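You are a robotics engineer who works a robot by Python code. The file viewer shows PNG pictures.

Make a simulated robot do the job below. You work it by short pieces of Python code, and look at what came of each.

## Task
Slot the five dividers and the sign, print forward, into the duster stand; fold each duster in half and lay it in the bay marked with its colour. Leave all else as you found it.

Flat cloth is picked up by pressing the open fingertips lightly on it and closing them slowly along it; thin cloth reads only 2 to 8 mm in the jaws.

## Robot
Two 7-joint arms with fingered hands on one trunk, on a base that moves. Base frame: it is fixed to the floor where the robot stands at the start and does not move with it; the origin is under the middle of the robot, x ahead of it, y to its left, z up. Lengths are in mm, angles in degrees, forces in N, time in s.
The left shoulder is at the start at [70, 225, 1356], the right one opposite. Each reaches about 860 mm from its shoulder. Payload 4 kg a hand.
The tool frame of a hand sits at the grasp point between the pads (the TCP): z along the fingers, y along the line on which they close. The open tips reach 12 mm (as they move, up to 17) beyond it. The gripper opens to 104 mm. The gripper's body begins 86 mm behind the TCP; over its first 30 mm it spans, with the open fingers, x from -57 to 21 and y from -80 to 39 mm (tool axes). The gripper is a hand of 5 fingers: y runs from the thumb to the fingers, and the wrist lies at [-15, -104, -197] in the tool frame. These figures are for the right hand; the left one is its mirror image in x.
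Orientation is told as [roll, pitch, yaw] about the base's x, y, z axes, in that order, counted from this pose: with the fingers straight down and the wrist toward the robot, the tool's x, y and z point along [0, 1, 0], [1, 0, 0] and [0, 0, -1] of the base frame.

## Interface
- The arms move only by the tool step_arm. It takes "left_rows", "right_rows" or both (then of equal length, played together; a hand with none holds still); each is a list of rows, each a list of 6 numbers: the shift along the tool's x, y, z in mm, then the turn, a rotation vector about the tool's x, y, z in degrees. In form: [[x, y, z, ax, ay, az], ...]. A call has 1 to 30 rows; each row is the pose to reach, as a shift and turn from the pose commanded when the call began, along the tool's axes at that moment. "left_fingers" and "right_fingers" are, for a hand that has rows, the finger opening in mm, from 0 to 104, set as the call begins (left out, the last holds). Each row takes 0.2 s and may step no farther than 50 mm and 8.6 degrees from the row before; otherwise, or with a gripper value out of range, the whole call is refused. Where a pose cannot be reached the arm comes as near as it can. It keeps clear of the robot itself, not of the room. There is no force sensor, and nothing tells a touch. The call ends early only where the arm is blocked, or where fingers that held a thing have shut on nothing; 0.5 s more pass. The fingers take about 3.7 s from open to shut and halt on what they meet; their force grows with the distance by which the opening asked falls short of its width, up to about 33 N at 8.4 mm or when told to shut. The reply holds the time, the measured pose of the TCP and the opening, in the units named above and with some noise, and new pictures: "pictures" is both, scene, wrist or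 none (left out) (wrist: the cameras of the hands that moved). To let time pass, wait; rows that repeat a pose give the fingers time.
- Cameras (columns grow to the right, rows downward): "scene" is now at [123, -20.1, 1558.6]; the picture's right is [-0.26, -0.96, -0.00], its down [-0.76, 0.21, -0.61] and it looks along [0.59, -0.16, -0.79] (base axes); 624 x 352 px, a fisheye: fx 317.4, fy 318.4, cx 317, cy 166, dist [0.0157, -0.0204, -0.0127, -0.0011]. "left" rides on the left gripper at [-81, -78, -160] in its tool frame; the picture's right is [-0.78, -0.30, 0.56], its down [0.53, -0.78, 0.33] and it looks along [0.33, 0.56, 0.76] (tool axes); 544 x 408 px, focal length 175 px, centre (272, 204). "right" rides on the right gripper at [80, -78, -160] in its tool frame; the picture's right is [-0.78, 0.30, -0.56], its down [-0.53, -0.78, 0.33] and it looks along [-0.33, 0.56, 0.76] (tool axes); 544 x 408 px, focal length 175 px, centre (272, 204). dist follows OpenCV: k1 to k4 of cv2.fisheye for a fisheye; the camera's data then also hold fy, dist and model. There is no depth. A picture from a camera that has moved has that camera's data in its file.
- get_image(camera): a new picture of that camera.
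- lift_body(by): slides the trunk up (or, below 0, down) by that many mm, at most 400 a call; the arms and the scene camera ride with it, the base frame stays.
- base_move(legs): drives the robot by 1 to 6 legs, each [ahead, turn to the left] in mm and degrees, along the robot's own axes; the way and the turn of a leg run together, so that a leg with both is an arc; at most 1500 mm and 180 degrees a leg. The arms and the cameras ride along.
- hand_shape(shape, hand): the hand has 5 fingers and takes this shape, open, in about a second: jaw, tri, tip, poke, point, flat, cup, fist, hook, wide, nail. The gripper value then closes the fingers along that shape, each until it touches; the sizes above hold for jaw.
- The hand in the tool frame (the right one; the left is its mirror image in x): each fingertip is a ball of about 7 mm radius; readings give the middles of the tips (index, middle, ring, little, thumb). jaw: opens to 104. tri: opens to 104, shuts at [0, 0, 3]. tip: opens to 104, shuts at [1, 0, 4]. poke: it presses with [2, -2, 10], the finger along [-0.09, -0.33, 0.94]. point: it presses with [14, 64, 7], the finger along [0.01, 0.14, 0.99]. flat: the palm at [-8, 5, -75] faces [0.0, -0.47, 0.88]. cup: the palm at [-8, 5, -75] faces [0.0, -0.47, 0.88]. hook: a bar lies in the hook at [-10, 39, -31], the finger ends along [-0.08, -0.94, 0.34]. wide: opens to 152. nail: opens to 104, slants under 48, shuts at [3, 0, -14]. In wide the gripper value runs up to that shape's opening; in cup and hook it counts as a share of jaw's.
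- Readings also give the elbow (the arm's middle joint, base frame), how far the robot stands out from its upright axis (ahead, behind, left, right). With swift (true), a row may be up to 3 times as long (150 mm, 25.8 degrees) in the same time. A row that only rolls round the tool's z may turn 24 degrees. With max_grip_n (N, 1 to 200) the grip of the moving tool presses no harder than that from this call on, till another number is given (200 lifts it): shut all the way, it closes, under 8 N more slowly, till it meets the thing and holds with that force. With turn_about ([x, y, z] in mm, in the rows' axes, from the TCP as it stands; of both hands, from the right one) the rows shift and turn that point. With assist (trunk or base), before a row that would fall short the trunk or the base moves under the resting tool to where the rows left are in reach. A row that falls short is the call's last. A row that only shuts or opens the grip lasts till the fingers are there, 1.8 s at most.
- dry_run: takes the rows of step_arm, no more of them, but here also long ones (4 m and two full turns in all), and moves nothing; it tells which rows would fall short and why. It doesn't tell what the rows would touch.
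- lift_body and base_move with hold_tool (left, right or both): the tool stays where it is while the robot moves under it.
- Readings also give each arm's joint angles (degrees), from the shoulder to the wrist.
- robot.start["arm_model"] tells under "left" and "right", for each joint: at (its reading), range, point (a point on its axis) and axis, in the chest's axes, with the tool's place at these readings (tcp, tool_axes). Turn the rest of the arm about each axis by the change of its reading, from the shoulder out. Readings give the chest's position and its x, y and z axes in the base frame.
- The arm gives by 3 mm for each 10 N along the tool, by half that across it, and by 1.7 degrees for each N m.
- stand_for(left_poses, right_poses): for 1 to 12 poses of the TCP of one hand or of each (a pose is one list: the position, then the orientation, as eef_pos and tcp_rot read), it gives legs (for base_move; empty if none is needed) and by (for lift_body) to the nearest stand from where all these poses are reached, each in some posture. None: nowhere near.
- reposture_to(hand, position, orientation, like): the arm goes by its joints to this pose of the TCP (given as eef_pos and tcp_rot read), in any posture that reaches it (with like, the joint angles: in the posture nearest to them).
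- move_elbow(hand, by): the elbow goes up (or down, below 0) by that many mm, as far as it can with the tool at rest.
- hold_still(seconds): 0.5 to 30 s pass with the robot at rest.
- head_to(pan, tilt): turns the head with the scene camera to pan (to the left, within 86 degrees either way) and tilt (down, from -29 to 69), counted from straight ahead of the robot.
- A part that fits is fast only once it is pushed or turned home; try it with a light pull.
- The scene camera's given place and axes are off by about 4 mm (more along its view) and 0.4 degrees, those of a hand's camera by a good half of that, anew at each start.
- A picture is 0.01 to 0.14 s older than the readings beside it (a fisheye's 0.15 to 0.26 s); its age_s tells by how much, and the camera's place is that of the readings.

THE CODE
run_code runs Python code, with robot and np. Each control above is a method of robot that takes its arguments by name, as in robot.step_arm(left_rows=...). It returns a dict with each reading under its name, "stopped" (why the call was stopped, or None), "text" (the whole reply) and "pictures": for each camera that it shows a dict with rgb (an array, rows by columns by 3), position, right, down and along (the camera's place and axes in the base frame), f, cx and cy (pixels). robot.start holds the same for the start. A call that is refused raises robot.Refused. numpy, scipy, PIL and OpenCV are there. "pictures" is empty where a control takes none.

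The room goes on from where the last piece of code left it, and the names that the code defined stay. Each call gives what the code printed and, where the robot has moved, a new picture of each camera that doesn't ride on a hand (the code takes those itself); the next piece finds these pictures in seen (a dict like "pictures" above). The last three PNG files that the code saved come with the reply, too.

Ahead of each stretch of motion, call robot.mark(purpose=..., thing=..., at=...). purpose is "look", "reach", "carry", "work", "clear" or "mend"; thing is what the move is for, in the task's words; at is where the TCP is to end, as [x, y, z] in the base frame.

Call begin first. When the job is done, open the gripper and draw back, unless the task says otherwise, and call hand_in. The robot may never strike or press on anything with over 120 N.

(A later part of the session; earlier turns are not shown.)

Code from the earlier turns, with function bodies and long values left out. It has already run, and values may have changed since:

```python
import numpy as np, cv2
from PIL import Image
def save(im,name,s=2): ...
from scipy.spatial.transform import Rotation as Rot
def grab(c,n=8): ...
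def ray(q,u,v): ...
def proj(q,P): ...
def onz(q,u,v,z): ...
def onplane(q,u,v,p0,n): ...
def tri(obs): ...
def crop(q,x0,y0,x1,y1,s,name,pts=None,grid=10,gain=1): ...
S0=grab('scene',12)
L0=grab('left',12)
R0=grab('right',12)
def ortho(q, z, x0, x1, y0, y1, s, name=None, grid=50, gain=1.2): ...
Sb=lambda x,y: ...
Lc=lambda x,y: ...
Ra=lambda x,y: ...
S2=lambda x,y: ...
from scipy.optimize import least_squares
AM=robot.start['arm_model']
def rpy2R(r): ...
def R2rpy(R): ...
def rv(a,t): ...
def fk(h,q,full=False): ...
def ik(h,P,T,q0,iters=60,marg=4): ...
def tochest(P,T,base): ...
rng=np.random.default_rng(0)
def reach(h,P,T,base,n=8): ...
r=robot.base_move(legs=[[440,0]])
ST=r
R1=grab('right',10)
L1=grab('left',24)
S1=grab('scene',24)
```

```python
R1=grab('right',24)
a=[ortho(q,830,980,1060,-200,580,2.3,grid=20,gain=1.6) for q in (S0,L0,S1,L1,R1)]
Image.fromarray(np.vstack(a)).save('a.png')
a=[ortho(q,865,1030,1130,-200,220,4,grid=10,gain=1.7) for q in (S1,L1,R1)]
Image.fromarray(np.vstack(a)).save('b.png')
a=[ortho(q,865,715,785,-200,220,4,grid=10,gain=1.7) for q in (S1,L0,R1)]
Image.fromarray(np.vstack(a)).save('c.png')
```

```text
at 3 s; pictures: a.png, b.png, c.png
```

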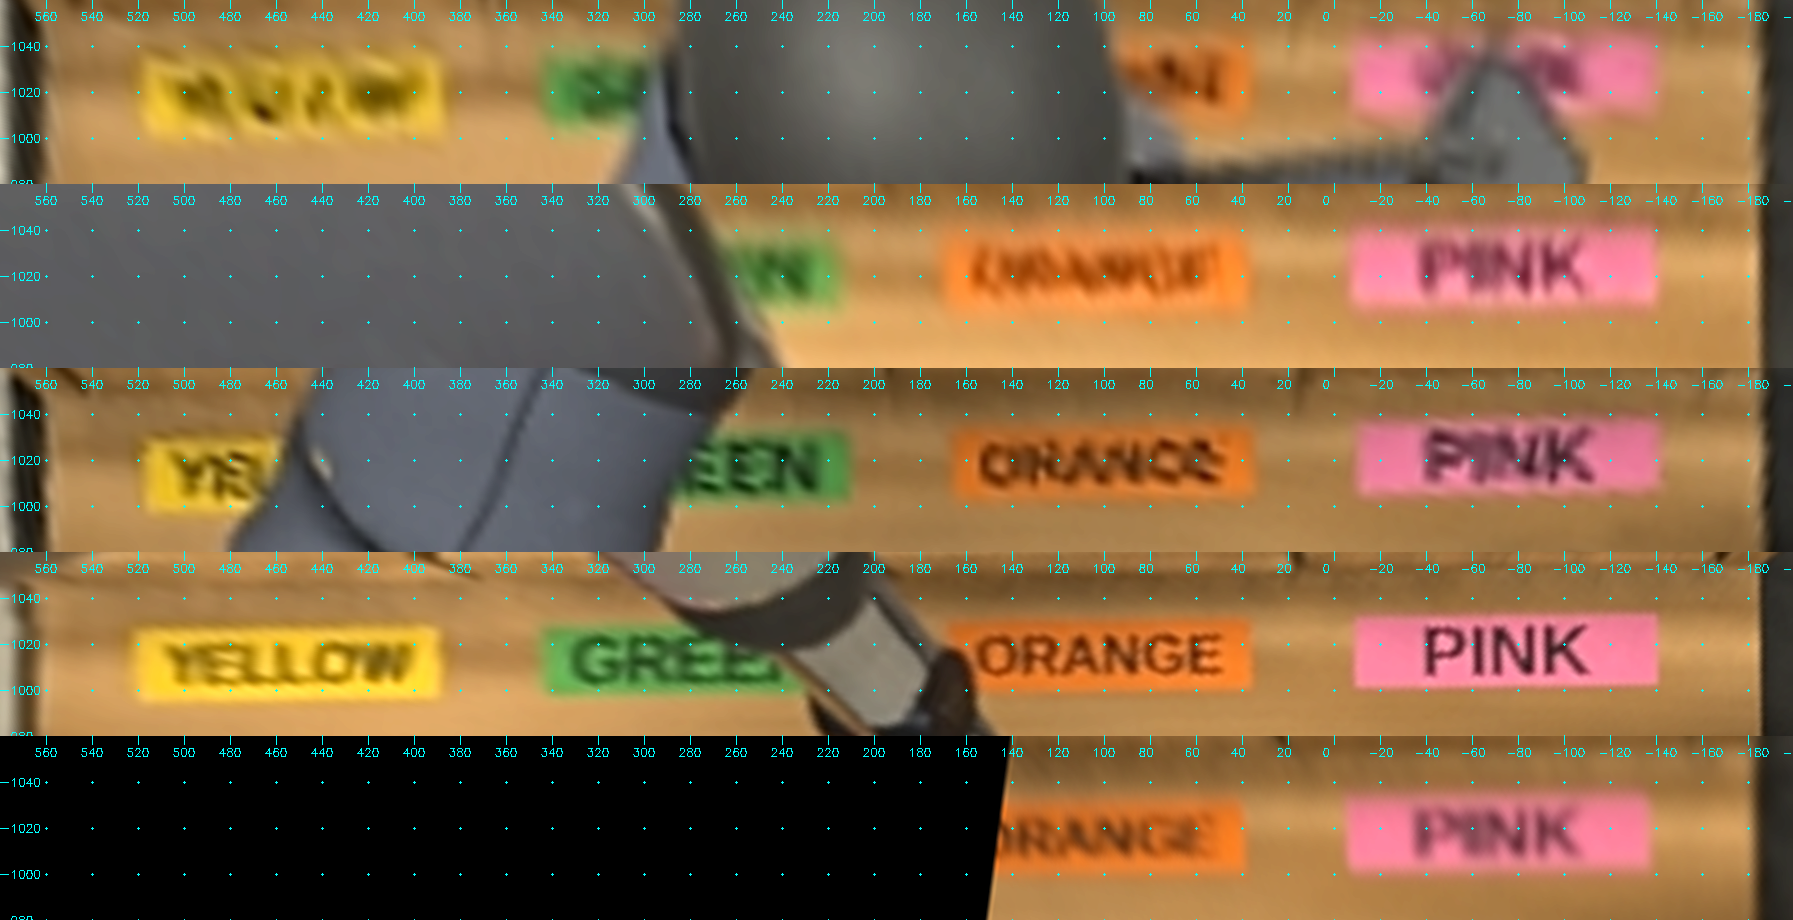

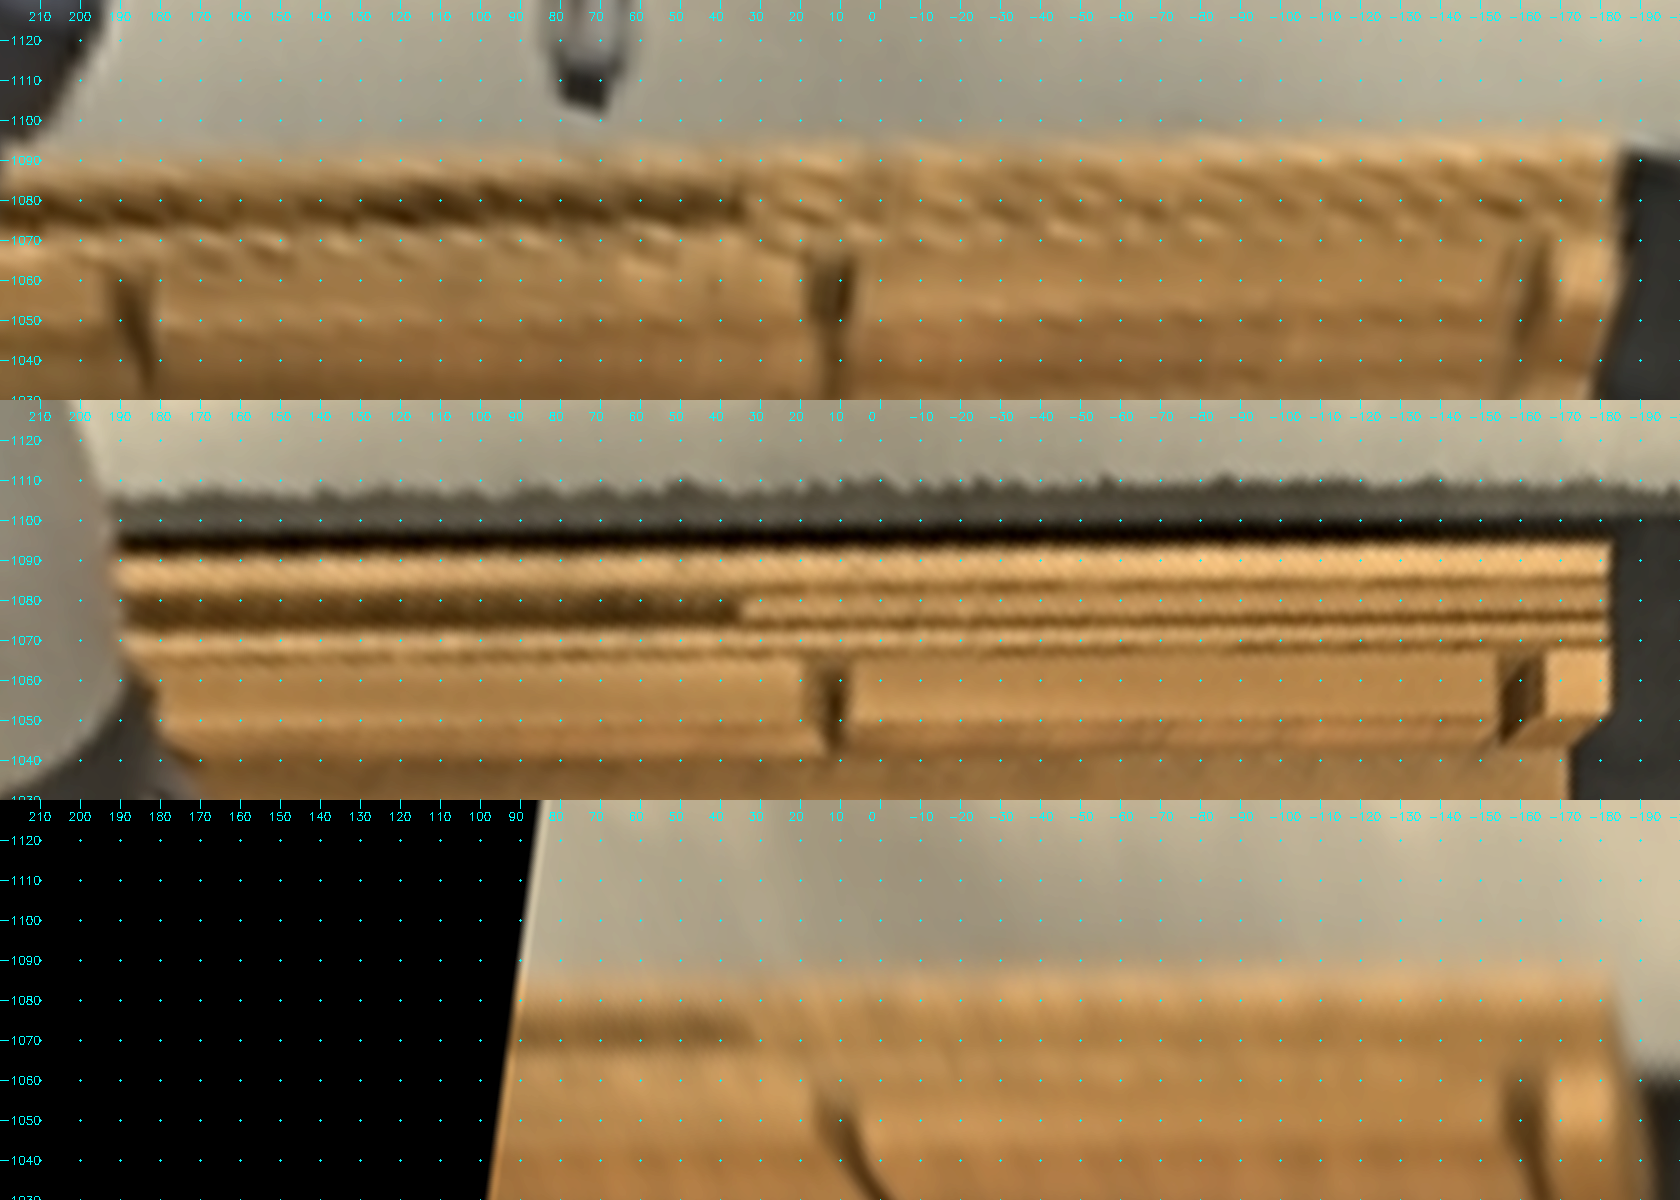

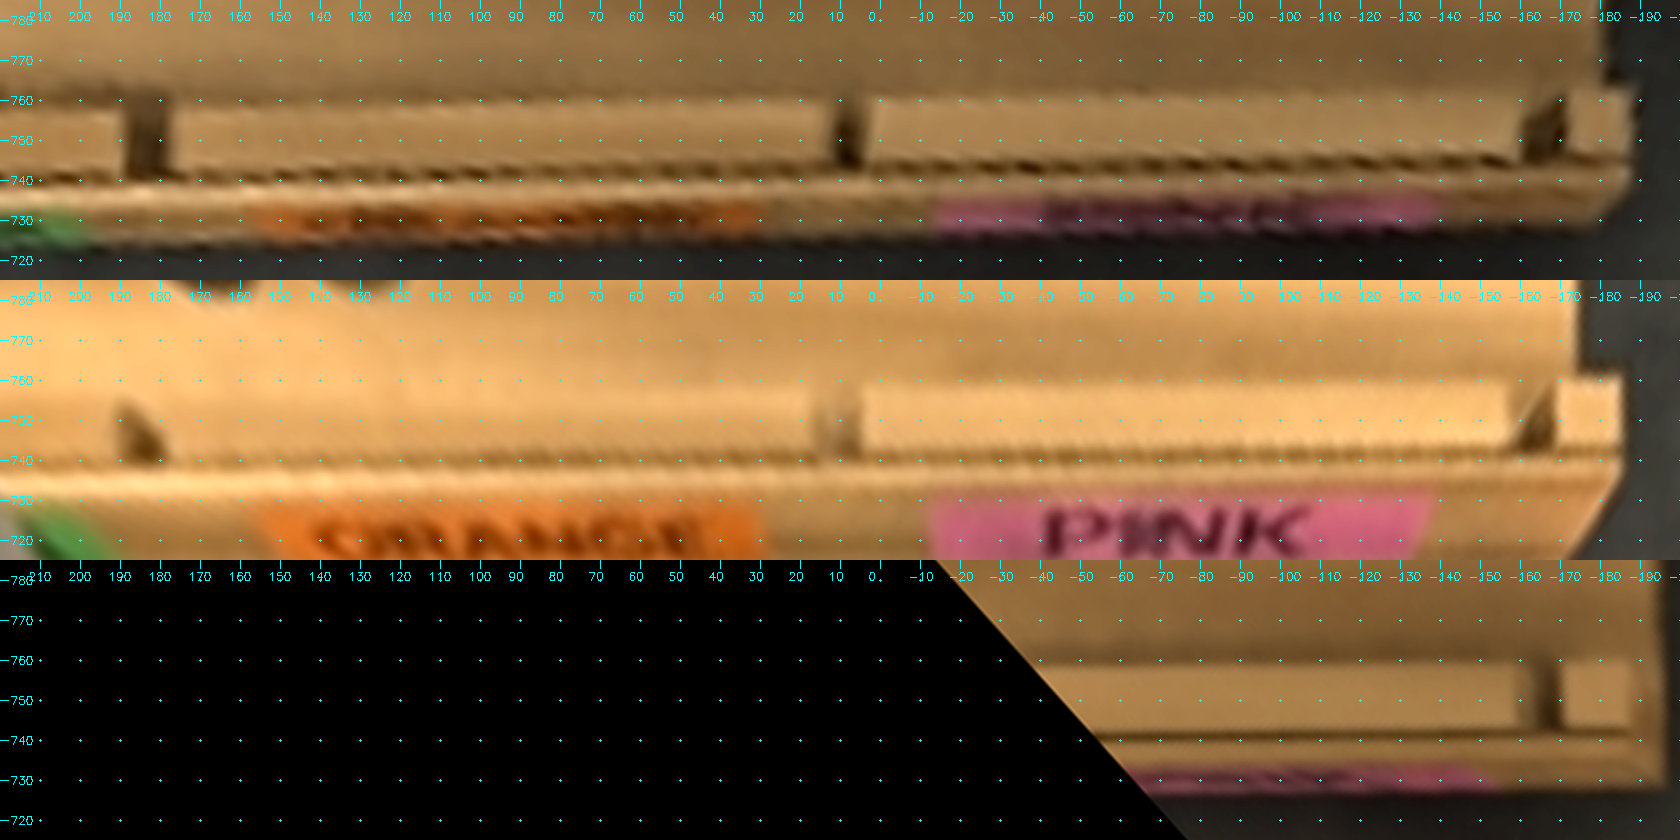

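```python
from scipy.ndimage import map_coordinates
VIEWS={}
def addview(n,cam,q): q=dict(q);q['cam']=cam;q['name']=n;VIEWS[n]=q;return q
for n,c,q in [('S0','scene',S0),('L0','left',L0),('R0','right',R0),('S1','scene',S1),('L1','left',L1),('R1','right',R1)]: addview(n,c,q)
PR={};SG={}
def par(n,v,s): PR[n]=float(v);SG[n]=(float(v),float(s))
for c,(a,b) in {'scene':(4,.4),'left':(2.5,.3),'right':(2.5,.3)}.items():
    for i in range(3): par(f'{c}_t{i}',0,a);par(f'{c}_r{i}',0,b)
def viewpar(n,a=.6,b=.06):
    for i in range(3): par(f'{n}_t{i}',0,a);par(f'{n}_r{i}',0,b)
for n in VIEWS: viewpar(n)
def cal(q,cam=None,P=None):
    P=P or PR;cam=cam or q['cam'];n=q.get('name')
    A=np.array([q['right'],q['down'],q['along']]).T
    U,_,Vt=np.linalg.svd(A);A=U@Vt
    t=np.array([P[f'{cam}_t{i}']+P.get(f'{n}_t{i}',0) for i in range(3)]);r=np.array([P[f'{cam}_r{i}']+P.get(f'{n}_r{i}',0) for i in range(3)])
    B=A@Rot.from_rotvec(np.radians(r)).as_matrix()
    o=dict(q);o['position']=q['position']+A@t;o['right'],o['down'],o['along']=B.T
    return o
def camrays(q,uv):
    uv=np.asarray(uv,float)
    if q.get('model')=='fisheye':
        x=(uv[:,0]-q['cx'])/q['f'];y=(uv[:,1]-q['cy'])/q['fy'];td=np.hypot(x,y);t=td.copy();k=q['dist']
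        for i in range(10):
            t-=(t*(1+k[0]*t**2+k[1]*t**4+k[2]*t**6+k[3]*t**8)-td)/(1+3*k[0]*t**2+5*k[1]*t**4+7*k[2]*t**6+9*k[3]*t**8)
        s=np.sin(t)/np.maximum(td,1e-9);return np.stack([x*s,y*s,np.cos(t)],1)
    d=np.stack([(uv[:,0]-q['cx'])/q['f'],(uv[:,1]-q['cy'])/q['f'],np.ones(len(uv))],1)
    return d/np.linalg.norm(d,axis=1,keepdims=True)
for n,v,s in [('X0',905,20),('Y0',187,20),('psi',.55,2),('pitch',176.3,3),('lw',65.7,3),('ul0',96,10),('ul1',126,10),('zf',830,6),('W',370,6),('ub',187,10),('zt',865,8),('uf',-171,.01),('zb',822,6),('flw',63,4),('fl0',828,8),('fl1',858,8),('flv',0,3),
              ('tx0',-487,20),('tx1',211,20),('tpsi',.6,2)]: par(n,v,s)
def SW(P,u,v,z):
    a=np.radians(P['psi']);return np.array([P['X0']+u*np.cos(a)-v*np.sin(a),P['Y0']+u*np.sin(a)+v*np.cos(a),z])
LINES={}
for k in range(4):
    c=lambda P,k=k:(k-1.5)*P['pitch']
    LINES[f'lab{k}n']=lambda P,c=c:(SW(P,P['ul0'],c(P)-P['lw']+5,P['zf']),SW(P,P['ul0'],c(P)+P['lw']-5,P['zf']))
    LINES[f'lab{k}f']=lambda P,c=c:(SW(P,P['ul1'],c(P)-P['lw']+5,P['zf']),SW(P,P['ul1'],c(P)+P['lw']-5,P['zf']))
    LINES[f'lab{k}r']=lambda P,c=c:(SW(P,P['ul0']+6,c(P)-P['lw'],P['zf']),SW(P,P['ul1']-6,c(P)-P['lw'],P['zf']))
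    LINES[f'lab{k}l']=lambda P,c=c:(SW(P,P['ul0']+6,c(P)+P['lw'],P['zf']),SW(P,P['ul1']-6,c(P)+P['lw'],P['zf']))
LINES['sideR']=lambda P:(SW(P,-110,-P['W'],P['zf']),SW(P,130,-P['W'],P['zf']))
LINES['sideL']=lambda P:(SW(P,-110,P['W'],P['zf']),SW(P,130,P['W'],P['zf']))
LINES['rearR']=lambda P:(SW(P,P['ub'],-360,P['zt']),SW(P,P['ub'],-20,P['zt']))
LINES['rearL']=lambda P:(SW(P,P['ub'],170,P['zt']),SW(P,P['ub'],360,P['zt']))
LINES['frontR']=lambda P:(SW(P,P['uf'],-360,P['zb']),SW(P,P['uf'],-130,P['zb']))
def measure(q,A,B,r=2.5,step=2.,mode='edge',minc=8):
    uv=proj(q,np.linspace(A,B,200));L=np.linalg.norm(np.diff(uv,axis=0),axis=1).sum()
    n=int(np.clip(L/step,3,40));ts=(np.arange(n)+.5)/n
    Pm=A+ts[:,None]*(B-A);uv=proj(q,Pm);tg=proj(q,Pm+(B-A)*1e-3)-uv;tg/=np.linalg.norm(tg,axis=1,keepdims=True);nr=np.stack([-tg[:,1],tg[:,0]],1)
    s=np.arange(-r-2,r+2.01,.25);im=q['rgb'].astype(float);H,W=im.shape[:2];out=[]
    for p,t,m in zip(uv,tg,nr):
        if not(3<p[0]<W-4 and 3<p[1]<H-4):continue
        pts=p[None,None]+s[:,None,None]*m+np.array([-1,-.5,0,.5,1])[None,:,None]*t
        pr=np.stack([map_coordinates(im[...,c],[pts[...,1],pts[...,0]],order=1,mode='nearest').mean(1) for c in range(3)],1)
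        if mode=='edge': g=np.zeros(len(s));g[2:-2]=np.linalg.norm(pr[4:]-pr[:-4],axis=1)
        else:
            y=pr.mean(1)*(1 if mode=='bright' else -1);g=np.zeros(len(s));g[6:-6]=y[6:-6]-.5*(y[:-12]+y[12:])
        ok=np.abs(s)<=r;i=np.argmax(g*ok)
        if g[i]<minc or abs(s[i])>r-.2:continue
        a=i;b=i
        while a>0 and g[a-1]>.6*g[i] and g[a-1]<=g[i]:a-=1
        while b<len(s)-1 and g[b+1]>.6*g[i] and g[b+1]<=g[i]:b+=1
        w=g[a:b+1]-.6*g[i];out.append(p+m*(w@s[a:b+1])/w.sum())
    return np.array(out).reshape(-1,2)
OBS={};POBS=[];POINTS={}
def obs(vn,names,**kw):
    q=cal(VIEWS[vn])
    for n in names.split():
        t0,t1=0,1
        if ':' in n: n,t0,t1=n.split(':');t0=float(t0);t1=float(t1)
        A,B=LINES[n](PR);e=measure(q,A+(B-A)*t0,A+(B-A)*t1,**kw)
        if len(e)>=2: OBS[vn,n]=(e,camrays(q,e))
        else: OBS.pop((vn,n),None)
def resid(P,keys=None,pobs=True):
    C={};out={}
    for (vn,n) in (keys if keys is not None else OBS):
        e,d=OBS[vn,n]
        if vn not in C:C[vn]=cal(VIEWS[vn],P=P)
        q=C[vn];A,B=LINES[n](P);nn=np.cross(A-q['position'],B-q['position']);nn/=np.linalg.norm(nn)
        nc=np.array([nn@q['right'],nn@q['down'],nn@q['along']])
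        out[vn,n]=q['f']*(d@nc) if q.get('model')=='fisheye' else q['f']*(d@nc)/d[:,2]/np.hypot(nc[0],nc[1])
    if pobs:
        for vn,n,uv in POBS:
            if vn not in C:C[vn]=cal(VIEWS[vn],P=P)
            out[vn,'pt_'+n]=proj(C[vn],POINTS[n](P))-uv
    return out
def solve(free=None,keys=None,show=True,pobs=True):
    names=list(PR) if free is None else free
    def f(x):
        P=dict(PR);P.update(zip(names,x));r=resid(P,keys,pobs)
        return np.concatenate([ (v/.5 if k[1].startswith('pt_') else v/.25*np.sqrt(min(1,3/len(v)))) for k,v in r.items()]+[np.array([(P[n]-SG[n][0])/SG[n][1] for n in names])])
    s=least_squares(f,[PR[n] for n in names],loss='soft_l1',f_scale=1.5,x_scale=[min(SG[n][1],3) for n in names],max_nfev=25)
    PR.update(zip(names,map(float,s.x)))
    sd=dict(zip(names,np.sqrt(np.diag(np.linalg.pinv(s.jac.T@s.jac)))))
    if show:
        r=resid(PR,keys,pobs);print('bad:',[(k,round(float(np.mean(v)),2),round(float(np.std(v)),2)) for k,v in r.items() if np.sqrt(np.mean(v**2))>.45])
        print({n:(round(PR[n],2),round(float(sd[n]),2)) for n in names if n.split('_')[0] not in VIEWS})
    return sd
lab=lambda *ks:' '.join(f'lab{k}{s}' for k in ks for s in'nfrl')
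def obsA(r=2.5):
    obs('S0',lab(3)+' lab0r lab0l lab1r lab2l sideR sideL rearR:0:.7 rearL frontR',r=r)
    obs('L0',lab(0,1)+' sideR rearR frontR',r=r)
    obs('R0',lab(0)+' sideR rearR:0:.4 frontR',r=r)
    obs('S1',lab(0,1)+' lab2r lab3l sideR sideL rearR',r=r)
    obs('L1',lab(0,3)+' lab1r lab1n:0:.8 lab1f:0:.8 lab2l lab2n:.3:1 sideR:.2:1 rearR',r=r)
    obs('R1',lab(0)+' lab1r lab1n:0:.7 lab1f:0:.7 sideR rearR:0:.7',r=r)
obsA();solve(show=False);obsA(1.5);solve();
# poster corners
for q,n in ((S1,'a'),(L1,'b')): pass
crop(S1,40,15,260,155,6,'a.png',gain=1.4);crop(L1,130,0,290,170,6,'b.png',gain=1.4);crop(L0,50,0,240,160,6,'c.png')
```

```text
bad: [(('S0', 'lab3n'), 0.15, 0.43), (('S0', 'lab3f'), -0.53, 0.7), (('S0', 'rearL'), 0.57, 0.16), (('L0', 'lab0n'), -0.21, 0.69), (('L0', 'lab0f'), 0.03, 0.67), (('L0', 'lab1n'), 0.65, 0.48), (('L0', 'lab1f'), -0.51, 0.77), (('R0', 'lab0n'), -0.39, 0.78), (('R0', 'lab0f'), 0.59, 0.19), (('S1', 'lab0f'), 0.64, 0.86), (('S1', 'lab1f'), -0.31, 0.82), (('L1', 'lab3n'), 0.48, 0.23), (('R1', 'lab0n'), -1.24, 1.07), (('R1', 'rearR'), 0.16, 0.51)]
{'scene_t0': (1.38, 2.54), 'scene_r0': (0.0, 0.15), 'scene_t1': (2.29, 2.51), 'scene_r1': (0.08, 0.13), 'scene_t2': (-1.63, 2.49), 'scene_r2': (0.32, 0.12), 'left_t0': (1.28, 2.08), 'left_r0': (-0.02, 0.12), 'left_t1': (0.04, 1.95), 'left_r1': (0.18, 0.12), 'left_t2': (-2.22, 2.1), 'left_r2': (0.06, 0.11), 'right_t0': (-1.38, 2.1), 'right_r0': (-0.19, 0.15), 'right_t1': (-3.64, 2.43), 'right_r1': (0.44, 0.18), 'right_t2': (1.91, 2.34), 'right_r2': (-0.19, 0.14), 'X0': (903.92, 2.63), 'Y0': (184.07, 2.17), 'psi': (0.48, 0.12), 'pitch': (174.44, 0.46), 'lw': (64.87, 0.18), 'ul0': (96.14, 1.68), 'ul1': (122.18, 1.7), 'zf': (835.54, 2.29), 'W': (371.16, 0.96), 'ub': (186.91, 1.85), 'zt': (858.67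, 2.34), 'uf': (-171.0, 0.01), 'zb': (822.77, 2.61), 'flw': (63.0, 4.0), 'fl0': (828.0, 8.0), 'fl1': (858.0, 8.0), 'flv': (0.0, 3.0), 'tx0': (-487.0, 20.0), 'tx1': (211.0, 20.0), 'tpsi': (0.6, 2.0)}
at 3 s; pictures: a.png, b.png, c.png
```

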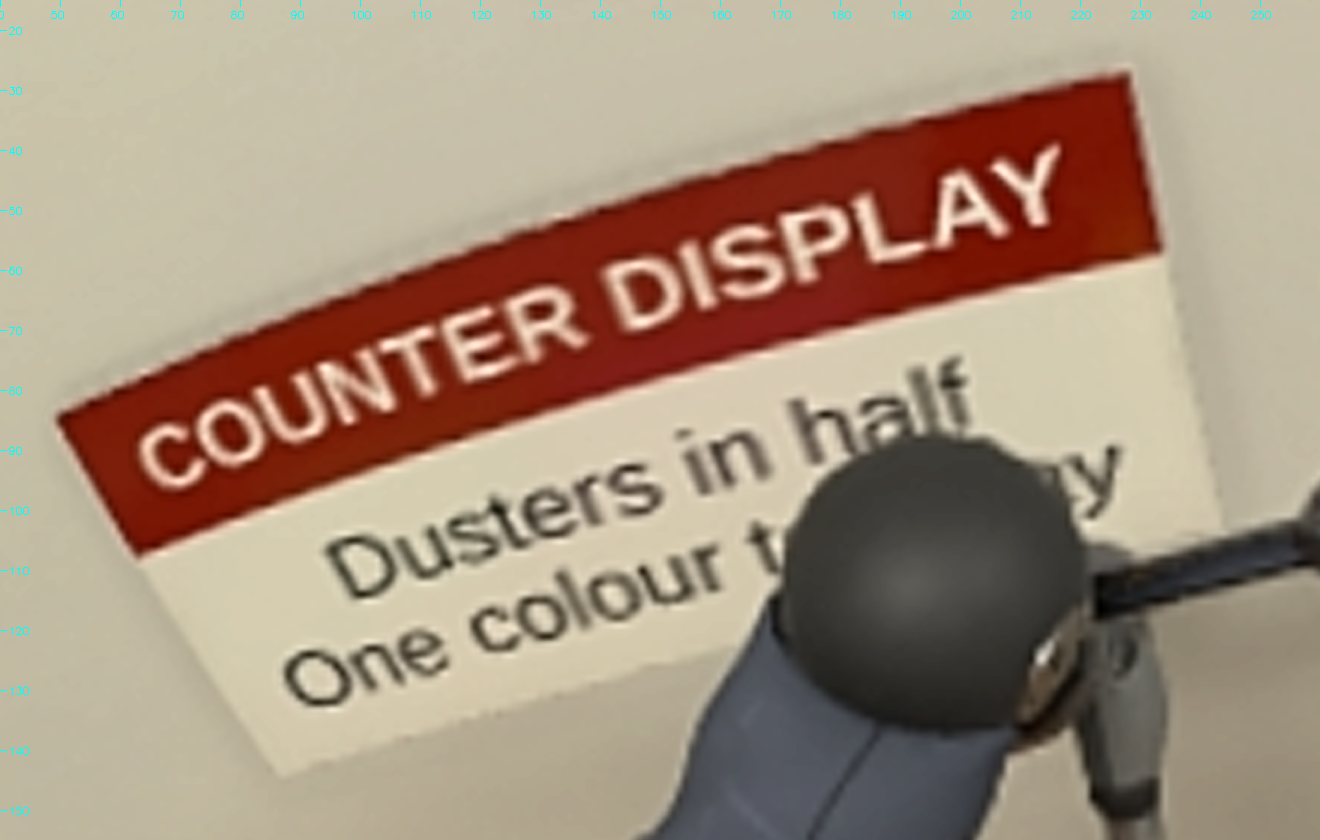

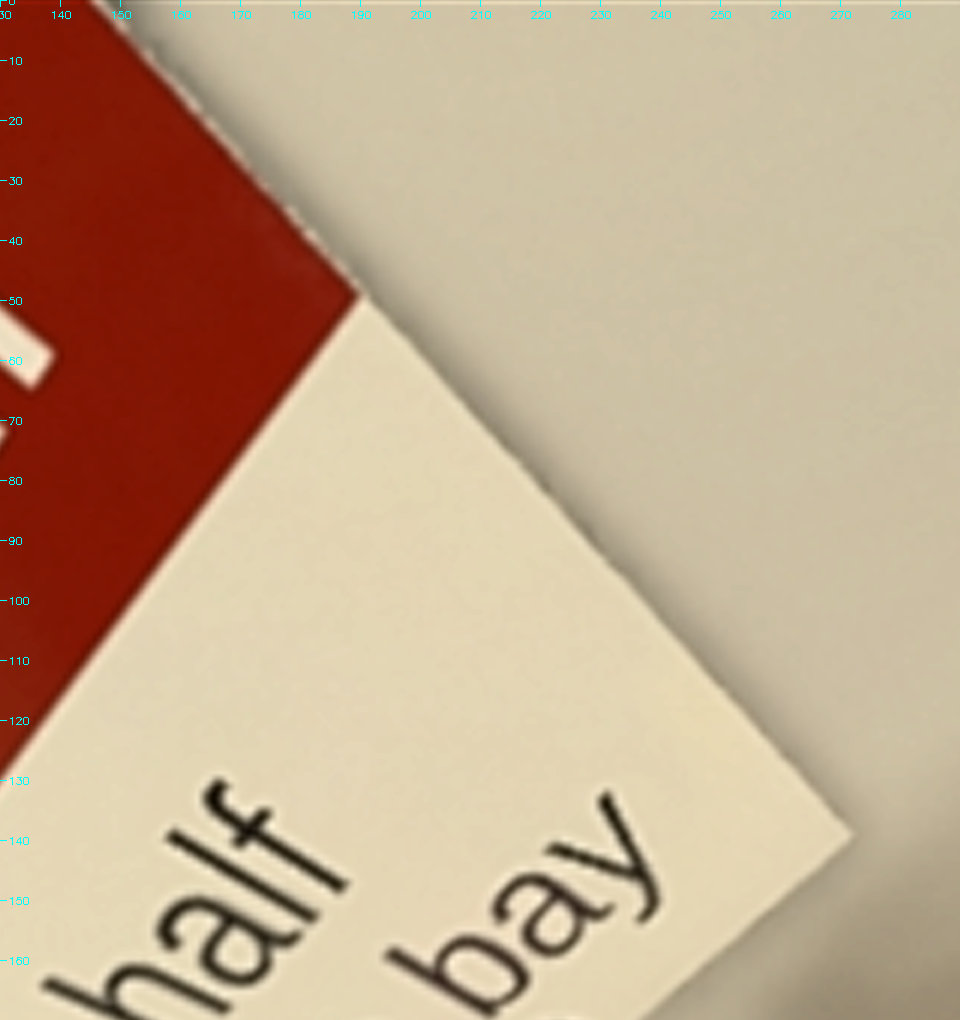

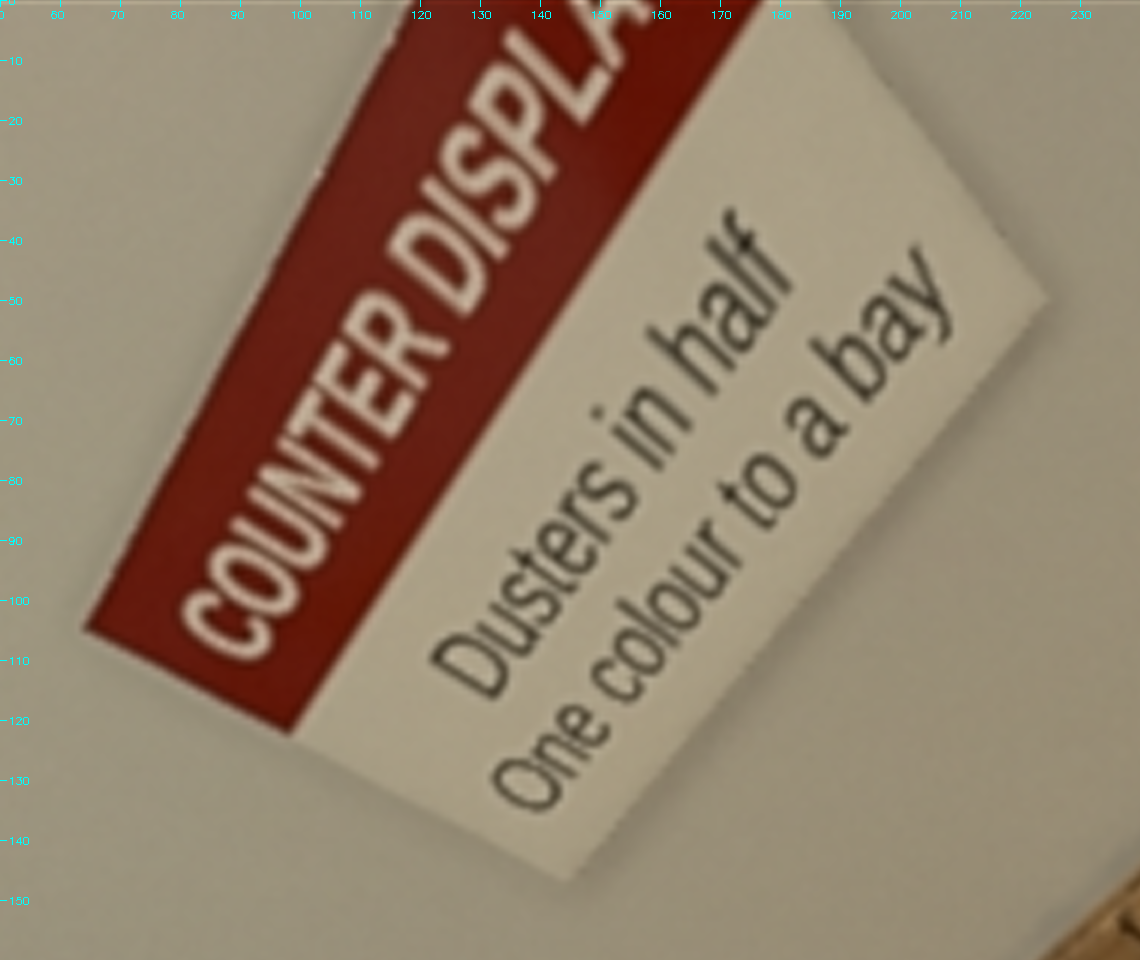

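```python
def samp(q,Ps):
    uv=proj(q,np.array(Ps));im=q['rgb'].astype(float)
    return np.median(np.stack([map_coordinates(im[...,c],[uv[:,1],uv[:,0]],order=1,mode='nearest') for c in range(3)],1),0)
def obslab(vn,names,r=1.5):
    q0=VIEWS[vn];q=cal(q0);keep=q0['rgb']
    for n in names.split():
        k=int(n[3]);nm=n.split(':')[0];A,B=LINES[nm](PR)
        t0,t1=(0,1) if ':' not in n else map(float,n.split(':')[1:])
        A,B=A+(B-A)*t0,A+(B-A)*t1
        inn={'n':[1,0,0],'f':[-1,0,0],'r':[0,1,0],'l':[0,-1,0]}[nm[4]];inn=np.array(inn,float)
        Ps=np.linspace(A,B,15);l=samp(q,Ps+inn*7);w=samp(q,Ps-inn*9);l/=np.linalg.norm(l);w=w-(w@l)*l;w/=np.linalg.norm(w)
        q0['rgb']=np.repeat((keep.astype(float)@w)[...,None],3,2)
        obs(vn,n,r=r,minc=2);q0['rgb']=keep
PR.update(ul0=96,ul1=126)
# poster
print(tri([(cal(VIEWS['S1']),40+1162/6,15+250/6),(cal(VIEWS['L1']),130+360/6,296/6)]),tri([(cal(VIEWS['S1']),40+135/6,15+558/6),(cal(VIEWS['L0']),50+291/6,737/6)]),tri([(cal(VIEWS['S1']),40+55/6,15+415/6),(cal(VIEWS['L0']),50+82/6,628/6)]))
for i in range(5):
    par(f'd{i}x',915,20);par(f'd{i}y',-273-40*i,10);par(f'd{i}a',.6,2)
par('dzt',897,8);par('dL',160,4);par('dzb',829,8)
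par('sx',930,20);par('sy',-479,15);par('sa',1,3);par('sl',0,5);par('sL',150,5);par('szt',958,10)
def DV(P,i,u,z,v=0):
    a=np.radians(P[f'd{i}a']);return np.array([P[f'd{i}x']+u*np.cos(a)-v*np.sin(a),P[f'd{i}y']+u*np.sin(a)+v*np.cos(a),z])
for i in range(5):
    LINES[f'd{i}t']=lambda P,i=i:(DV(P,i,-150,P['dzt']),DV(P,i,150,P['dzt']))
def SV(P,u,dz,v=0):
    a=np.radians(P['sa']);v=v+dz*np.tan(np.radians(P['sl']));return np.array([P['sx']+u*np.cos(a)-v*np.sin(a),P['sy']+u*np.sin(a)+v*np.cos(a),P['szt']+dz])
LINES['st']=lambda P:(SV(P,-145,0,-2),SV(P,145,0,-2))
LINES['sf']=lambda P:(SV(P,P['sL'],-5,2),SV(P,P['sL'],-60,2))
LINES['sn']=lambda P:(SV(P,-P['sL'],-5,-2),SV(P,-P['sL'],-115,-2))
def TW(P,u,v):
    a=np.radians(P['tpsi']);return np.array([905+u*np.cos(a)-v*np.sin(a),187+u*np.sin(a)+v*np.cos(a),P['zb']])
LINES['tback']=lambda P:(TW(P,P['tx1'],-445),TW(P,P['tx1'],-395))
def overlay(vn,names,box,s,fn,gain=1.5):
    q=cal(VIEWS[vn]) if isinstance(vn,str) else vn
    x0,y0,x1,y1=box;crop(q,x0,y0,x1,y1,s,fn,gain=gain);o=np.array(Image.open(fn))
    for n in (names.split() if isinstance(names,str) else names):
        A,B=LINES[n](PR) if isinstance(n,str) else n
        uv=(proj(q,np.linspace(A,B,30))-[x0,y0])*s
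        cv2.polylines(o,[np.round(uv*16).astype(np.int32)],False,(0,255,0),1,cv2.LINE_AA,4)
    Image.fromarray(o).save(fn)
def obsA(r):
    obslab('S0',lab(3)+' lab0r lab0l lab1r lab2l',r);obslab('L0',lab(0,1),r);obslab('R0',lab(0),r)
    obslab('S1',lab(0,1)+' lab2r lab3l',r);obslab('L1',lab(0,3)+' lab1r lab1n:0:.8 lab1f:0:.8 lab2l lab2n:.3:1',r);obslab('R1',lab(0)+' lab1r lab1n:0:.7 lab1f:0:.7',r)
    obs('S0','sideR sideL rearR:0:.7 rearL frontR st sf',r=r);obs('L0','sideR rearR frontR',r=r);obs('R0','sideR rearR:0:.4 frontR st sf',r=r)
    obs('S1','sideR sideL rearR st:.5:1 sf',r=r);obs('L1','sideR:.2:1 rearR',r=r);obs('R1','sideR rearR:0:.7 sf',r=r)
    obs('R0','sn',r=r);obs('S0','sn',r=r)
    for v in('S0','S1'):obs(v,'d0t:0:.8 d1t:0:.8 d2t:0:.8 d3t:0:.8 d4t:.3:.8',r=r,mode='bright')
    obs('L0','d0t d1t d2t d3t',r=r,mode='bright');obs('R0','d0t:0:.5 d1t:0:.5 d2t:0:.5',r=r,mode='bright');obs('R1','d0t:0:.6 d1t:0:.6 d2t:0:.6 d3t:0:.3',r=r,mode='bright')
obsA(2.5);solve(show=False);obsA(1.5);solve();
overlay('R1','d0t d1t d2t d3t d4t st sf sn sideR rearR',(160,80,350,290),5,'a.png')
overlay('S1','d0t d1t d2t d3t d4t st sf sn sideR rearR',(310,110,480,280),6,'b.png')
```

```text
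(array([1142. ,   -1.3, 1208. ]), [[-0.5, 0.3], [0.4, -1.5]]) (array([1134.8,  419.8, 1208.7]), [[-0.3, 0.2], [0.2, -0.2]]) (array([1134.2,  419.1, 1281.3]), [[-0.4, 0.3], [0.3, -0.4]])
bad: [(('S0', 'lab3n'), 0.51, 0.3), (('S0', 'lab3f'), -1.0, 0.63), (('S0', 'lab3r'), 0.91, 0.07), (('S0', 'lab3l'), -0.22, 1.08), (('S0', 'rearL'), 0.57, 0.55), (('L0', 'lab1n'), 0.92, 0.46), (('L0', 'lab1f'), -0.96, 0.25), (('L0', 'lab1l'), -0.59, 0.18), (('R0', 'lab0n'), -0.53, 0.06), (('R0', 'rearR'), 0.44, 0.3), (('S1', 'lab1f'), 0.14, 0.49), (('S1', 'rearR'), -0.85, 0.33), (('L1', 'lab3n'), 0.66, 0.82), (('L1', 'lab3f'), 0.4, 0.24), (('L1', 'lab3r'), 0.94, 0.09), (('L1', 'rearR'), 0.48, 0.17), (('R1', 'lab0f'), 0.45, 0.08), (('R1', 'lab1f'), -0.42, 0.27), (('R1', 'rearR'), -0.35, 0.48), (('L1', 'lab1n'), -0.46, 0.16)]
{'scene_t0': (4.18, 2.37), 'scene_r0': (-0.0, 0.12), 'scene_t1': (3.53, 2.33), 'scene_r1': (-0.24, 0.12), 'scene_t2': (2.51, 2.02), 'scene_r2': (0.26, 0.11), 'left_t0': (1.91, 2.01), 'left_r0': (-0.13, 0.12), 'left_t1': (-0.65, 1.83), 'left_r1': (-0.07, 0.12), 'left_t2': (0.19, 1.71), 'left_r2': (0.0, 0.11), 'right_t0': (-0.27, 1.71), 'right_r0': (-0.24, 0.11), 'right_t1': (-2.81, 2.14), 'right_r1': (0.21, 0.12), 'right_t2': (-1.57, 1.79), 'right_r2': (0.05, 0.1), 'X0': (903.72, 2.42), 'Y0': (185.9, 2.02), 'psi': (0.49, 0.12), 'pitch': (174.0, 0.41), 'lw': (65.04, 0.16), 'ul0': (93.79, 1.5), 'ul1': (124.31, 1.52), 'zf': (834.79, 1.85), 'W': (370.74, 0.84), 'ub': (188.72, 1.67), 'zt': (856.5, 1.94), 'uf': (-171.0, 0.01), 'zb': (823.57, 2.22), 'flw': (63.0, 4.0), 'fl0': (828.0, 8.0), 'fl1': (858.0, 8.0), 'flv': (0.0, 3.0), 'tx0': (-487.0, 20.0), 'tx1': (211.0, 20.0), 'tpsi': (0.6, 2.0), 'd0x': (914.93, 20.0), 'd0y': (-271.33, 1.85), 'd0a': (0.57, 0.16), 'd1x': (914.92, 20.0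), 'd1y': (-311.01, 1.88), 'd1a': (0.6, 0.16), 'd2x': (914.9, 20.0), 'd2y': (-350.57, 1.92), 'd2a': (0.62, 0.17), 'd3x': (914.88, 20.0), 'd3y': (-390.17, 1.97), 'd3a': (0.61, 0.18), 'd4x': (914.92, 20.0), 'd4y': (-429.95, 2.03), 'd4a': (0.4, 0.5), 'dzt': (898.45, 1.98), 'dL': (160.0, 4.0), 'dzb': (829.0, 8.0), 'sx': (914.94, 2.71), 'sy': (-472.75, 2.13), 'sa': (0.74, 0.23), 'sl': (-0.37, 0.69), 'sL': (148.66, 1.1), 'szt': (960.39, 2.21)}
at 3 s; pictures: a.png, b.png
```

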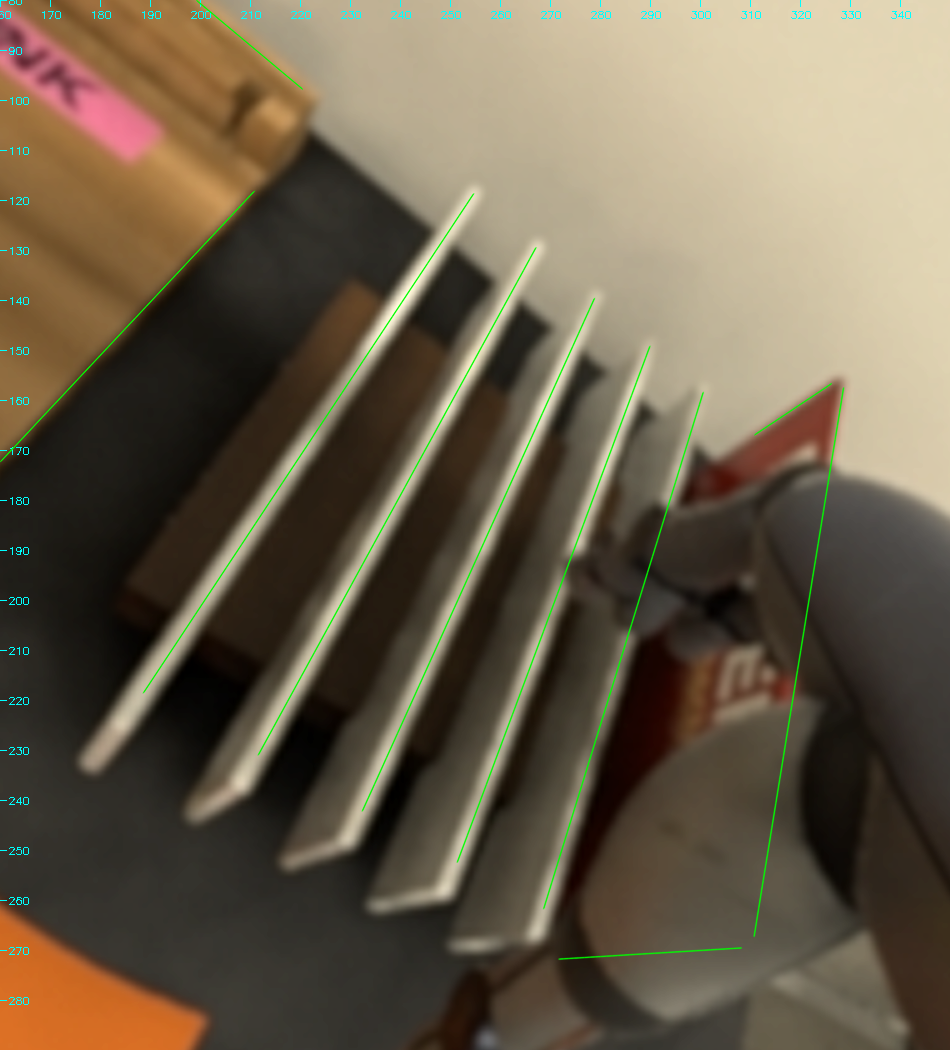

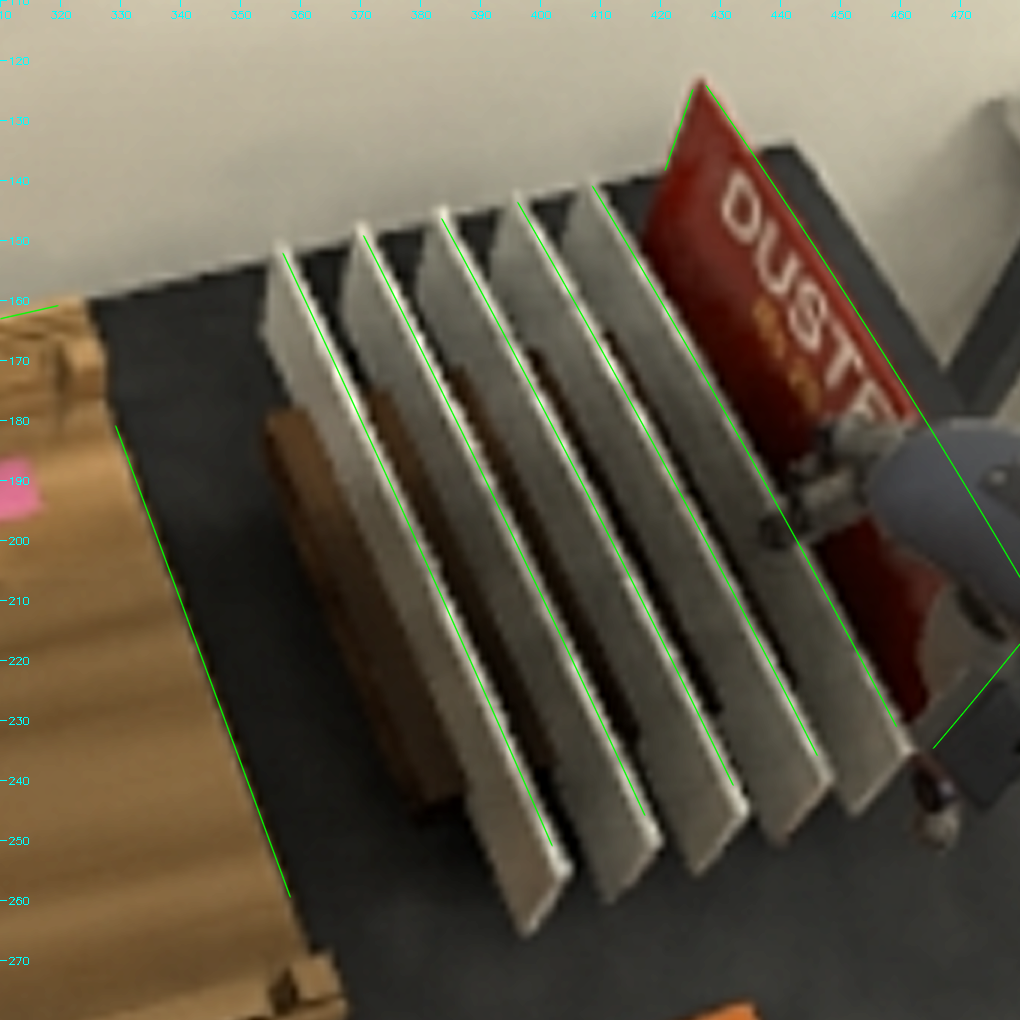

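```python
from scipy.spatial.transform import Slerp
CMD={}
def meas(h,r=None):
    r=r or ST;return np.array(r[h+'_eef_pos'],float),rpy2R(r[h+'_tcp_rot'])
def sync(*hs):
    for h in hs or('left','right'): CMD[h]=meas(h)
sync()
def asR(r): r=np.asarray(r,float);return r if r.shape==(3,3) else rpy2R(r)
def dense(h,wps,blend=30,start=None):
    # wps: list of (pos, rot or None); corners rounded by up to blend mm
    p0,R0_=start or CMD[h];Ps=[p0];Rs=[R0_]
    for w in wps:
        Ps.append(np.array(w[0],float));Rs.append(Rs[-1] if w[1] is None else asR(w[1]))
    P=[];Q=[]
    def seg(i,t): return Ps[i]+(Ps[i+1]-Ps[i])*t, Rot.from_rotvec(Rot.from_matrix(Rs[i+1]@Rs[i].T).as_rotvec()*t).as_matrix()@Rs[i]
    n=len(Ps)-1;L=[max(np.linalg.norm(Ps[i+1]-Ps[i]),1e-6) for i in range(n)]
    for i in range(n):
        a=0 if i==0 else min(blend/L[i],.45);b=0 if i==n-1 else min(blend/L[i],.45)
        for t in np.linspace(a,1-b,30):
            p,R=seg(i,t);P.append(p);Q.append(R)
        if i<n-1:
            a2=min(blend/L[i+1],.45)
            for t in np.linspace(0,1,16)[1:-1]:
                pa,Ra_=seg(i,1-b+b*t);pb,Rb=seg(i+1,a2*t)
                P.append(pa*(1-t)+pb*t);Q.append(Rot.from_rotvec(Rot.from_matrix(Rb@Ra_.T).as_rotvec()*t).as_matrix()@Ra_)
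    return np.array(P),Rot.from_matrix(np.array(Q))
def cost(P,Q,v,w):
    d=np.maximum(np.linalg.norm(np.diff(P,axis=0),axis=1)/v,np.degrees((Q[1:]*Q[:-1].inv()).magnitude())/w)+1e-9
    return np.r_[0,np.cumsum(d)]
def profile(n,ramp=2):
    w=np.ones(n)
    for i in range(min(ramp,n//2)):
        w[i]=w[n-1-i]=(i+1)/(ramp+1)
    return np.cumsum(w)/w.sum(),w.sum()
def plan(paths,v=44,w=7.6,blend=30,nmin=1,ramp=2):
    D={h:dense(h,wp,blend) for h,wp in paths.items()};C={h:cost(*D[h],v,w) for h in D}
    T=max(c[-1] for c in C.values());n=nmin
    while profile(n,ramp)[1]<T-1e-3:n+=1
    s=profile(n,ramp)[0];out={}
    for h in D:
        P,Q=D[h];c=C[h];t=np.minimum(s*c[-1],c[-1])
        out[h]=list(zip(np.stack([np.interp(t,c,P[:,k]) for k in range(3)],1),Slerp(c,Q)(t).as_matrix()))
    return out
def torows(h,poses):
    p0,R=CMD[h]
    return [np.r_[R.T@(p-p0),np.degrees(Rot.from_matrix(R.T@Q).as_rotvec())].round(3).tolist() for p,Q in poses]
def show(r=None,hs=('left','right')):
    r=r or ST
    for h in hs: print(h,r[h+'_eef_pos'],r[h+'_tcp_rot'],'open',r[h+'_opening'],'q',r[h+'_joint angles'],'elb',r[h+'_elbow'],'err',(meas(h,r)[0]-CMD[h][0]).round(1))
    print('t',r['clock'],'chest',r['chest position'],'stopped',r['stopped'])
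def play(pl,fingers={},**kw):
    global ST
    n=len(next(iter(pl.values())));k=int(np.ceil(n/30));m=int(np.ceil(n/k))
    for i in range(0,n,m):
        a={h+'_rows':torows(h,pl[h][i:i+m]) for h in pl}
        if i==0:a.update({h+'_fingers':f for h,f in fingers.items()})
        r=robot.step_arm(**a,**kw);ST={**ST,**r}
        for h in pl:CMD[h]=pl[h][i:i+m][-1]
        if r['stopped']:
            print('STOPPED',r['text']);sync(*pl);return False
    return True
def go(left=None,right=None,lf=None,rf=None,v=44,w=7.6,blend=30,nmin=1,ramp=2,hold=0,quiet=False,**kw):
    paths={h:p for h,p in(('left',left),('right',right)) if p is not None}
    pl=plan(paths,v,w,blend,nmin,ramp)
    for h in pl:pl[h]+=[pl[h][-1]]*hold
    ok=play(pl,{h:f for h,f in(('left',lf),('right',rf)) if f is not None},**kw)
    if not quiet:show(hs=tuple(paths))
    return ok
def dry(left=None,right=None,blend=30,n=28):
    paths={h:p for h,p in(('left',left),('right',right)) if p is not None}
    pl=plan(paths,blend=blend);a={}
    for h in pl:
        idx=np.unique(np.linspace(0,len(pl[h])-1,min(n,len(pl[h]))).round().astype(int));a[h+'_rows']=torows(h,[pl[h][i] for i in idx])
    print(len(pl[h]),'rows:',robot.dry_run(**a)['text'])
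dry(right=[((915,-472,1010),(0,0,-89.4)),((915,-472,935),None)],left=[((900,470,1040),(0,0,0))])
dry(right=[((915,-472,1010),(0,0,-89.4)),((915,-472,935),None),((915,-472,1060),None),((1000,0,1060),(0,0,0)),((1078,186,1000),(0,0,0.5))])
for base in [(438,0,0,1356),(438,0,0,1270),(438,0,0,1230)]:
    print(base)
    for h,P,r in [('right',(915,-472,935),(0,0,-90)),('right',(1078,186,1000),(0,0,0)),('right',(1078,186,940),(0,0,0)),('left',(915,-271,877),(0,0,-90)),('left',(915,-311,877),(0,0,-90)),('left',(905,535,880),(0,0,-90)),('right',(915,-430,877),(0,0,90)),('right',(905,186,880),(0,0,90))]:
        print(h,P,r,reach(h,P,rpy2R(r),base,5))
```

```text
16 rows: every row is in reach
left fingertips at the last pose, as now bent (base frame): [[960.0, 464.0, 1036.0], [961.0, 481.0, 1035.0], [962.0, 498.0, 1039.0], [959.0, 513.0, 1058.0], [843.0, 470.0, 1038.0]]
right fingertips at the last pose, as now bent (base frame): [[923.0, -530.0, 931.0], [906.0, -531.0, 930.0], [889.0, -531.0, 934.0], [874.0, -529.0, 953.0], [916.0, -413.0, 932.0]]
34 rows: right hand would fall short: row 24, 25, 26, 27, 28 (row 24: the arm would meet the other arm; short by 42.0 mm and 2.0 degrees; the last pose is in reach with the trunk moved by -200.0 mm; with assist the robot looks for a place from which the rows are in reach)
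right fingertips at the last pose, as now bent (base frame): [[1138.0, 192.0, 996.0], [1139.0, 175.0, 995.0], [1139.0, 158.0, 999.0], [1137.0, 143.0, 1018.0], [1021.0, 185.0, 997.0]]
(438, 0, 0, 1356)
right (915, -472, 935) (0, 0, -90) (16, array([ 14.,  15.,  10.,  92., -24., -99.,  71.]))
right (1078, 186, 1000) (0, 0, 0) None
right (1078, 186, 940) (0, 0, 0) None
left (915, -271, 877) (0, 0, -90) None
left (915, -311, 877) (0, 0, -90) None
left (905, 535, 880) (0, 0, -90) None
right (915, -430, 877) (0, 0, 90) (30, array([  31.,   46.,  -28.,   51.,   91.,  -85., -108.]))
right (905, 186, 880) (0, 0, 90) (13, array([ 38., -10., -55.,  56.,  51., -60., -48.]))
(438, 0, 0, 1270)
right (915, -472, 935) (0, 0, -90) (5, array([  20.,   14.,   13.,  101.,  -29., -110.,   60.]))
right (1078, 186, 1000) (0, 0, 0) None
right (1078, 186, 940) (0, 0, 0) None
left (915, -271, 877) (0, 0, -90) (4, array([ 66., -19., -93.,  44.,  91., -45., -35.]))
left (915, -311, 877) (0, 0, -90) None
left (905, 535, 880) (0, 0, -90) (23, array([ 50.,  59., -54.,  40., -69.,  92.,  62.]))
right (915, -430, 877) (0, 0, 90) (29, array([ 34.,  58., -36.,  66., 102., -86., -98.]))
right (905, 186, 880) (0, 0, 90) (15, array([ 42.,  -8., -54.,  70.,  51., -71., -37.]))
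(438, 0, 0, 1230)
right (915, -472, 935) (0, 0, -90) (11, array([  30.,   -1.,   27.,  103.,  -48., -104.,   42.]))
right (1078, 186, 1000) (0, 0, 0) None
right (1078, 186, 940) (0, 0, 0) None
left (915, -271, 877) (0, 0, -90) (5, array([ 61., -18., -74.,  50.,  71., -57., -31.]))
left (915, -311, 877) (0, 0, -90) None
left (905, 535, 880) (0, 0, -90) (23, array([  55.,   64.,  -61.,   46.,  116.,  -92., -114.]))
right (915, -430, 877) (0, 0, 90) (23, array([ 32.,  57., -26.,  70.,  98., -92., -93.]))
right (905, 186, 880) (0, 0, 90) (20, array([ 52.,  -3., -64.,  74.,  61., -68., -28.]))
at 3 s; pictures: scene
```

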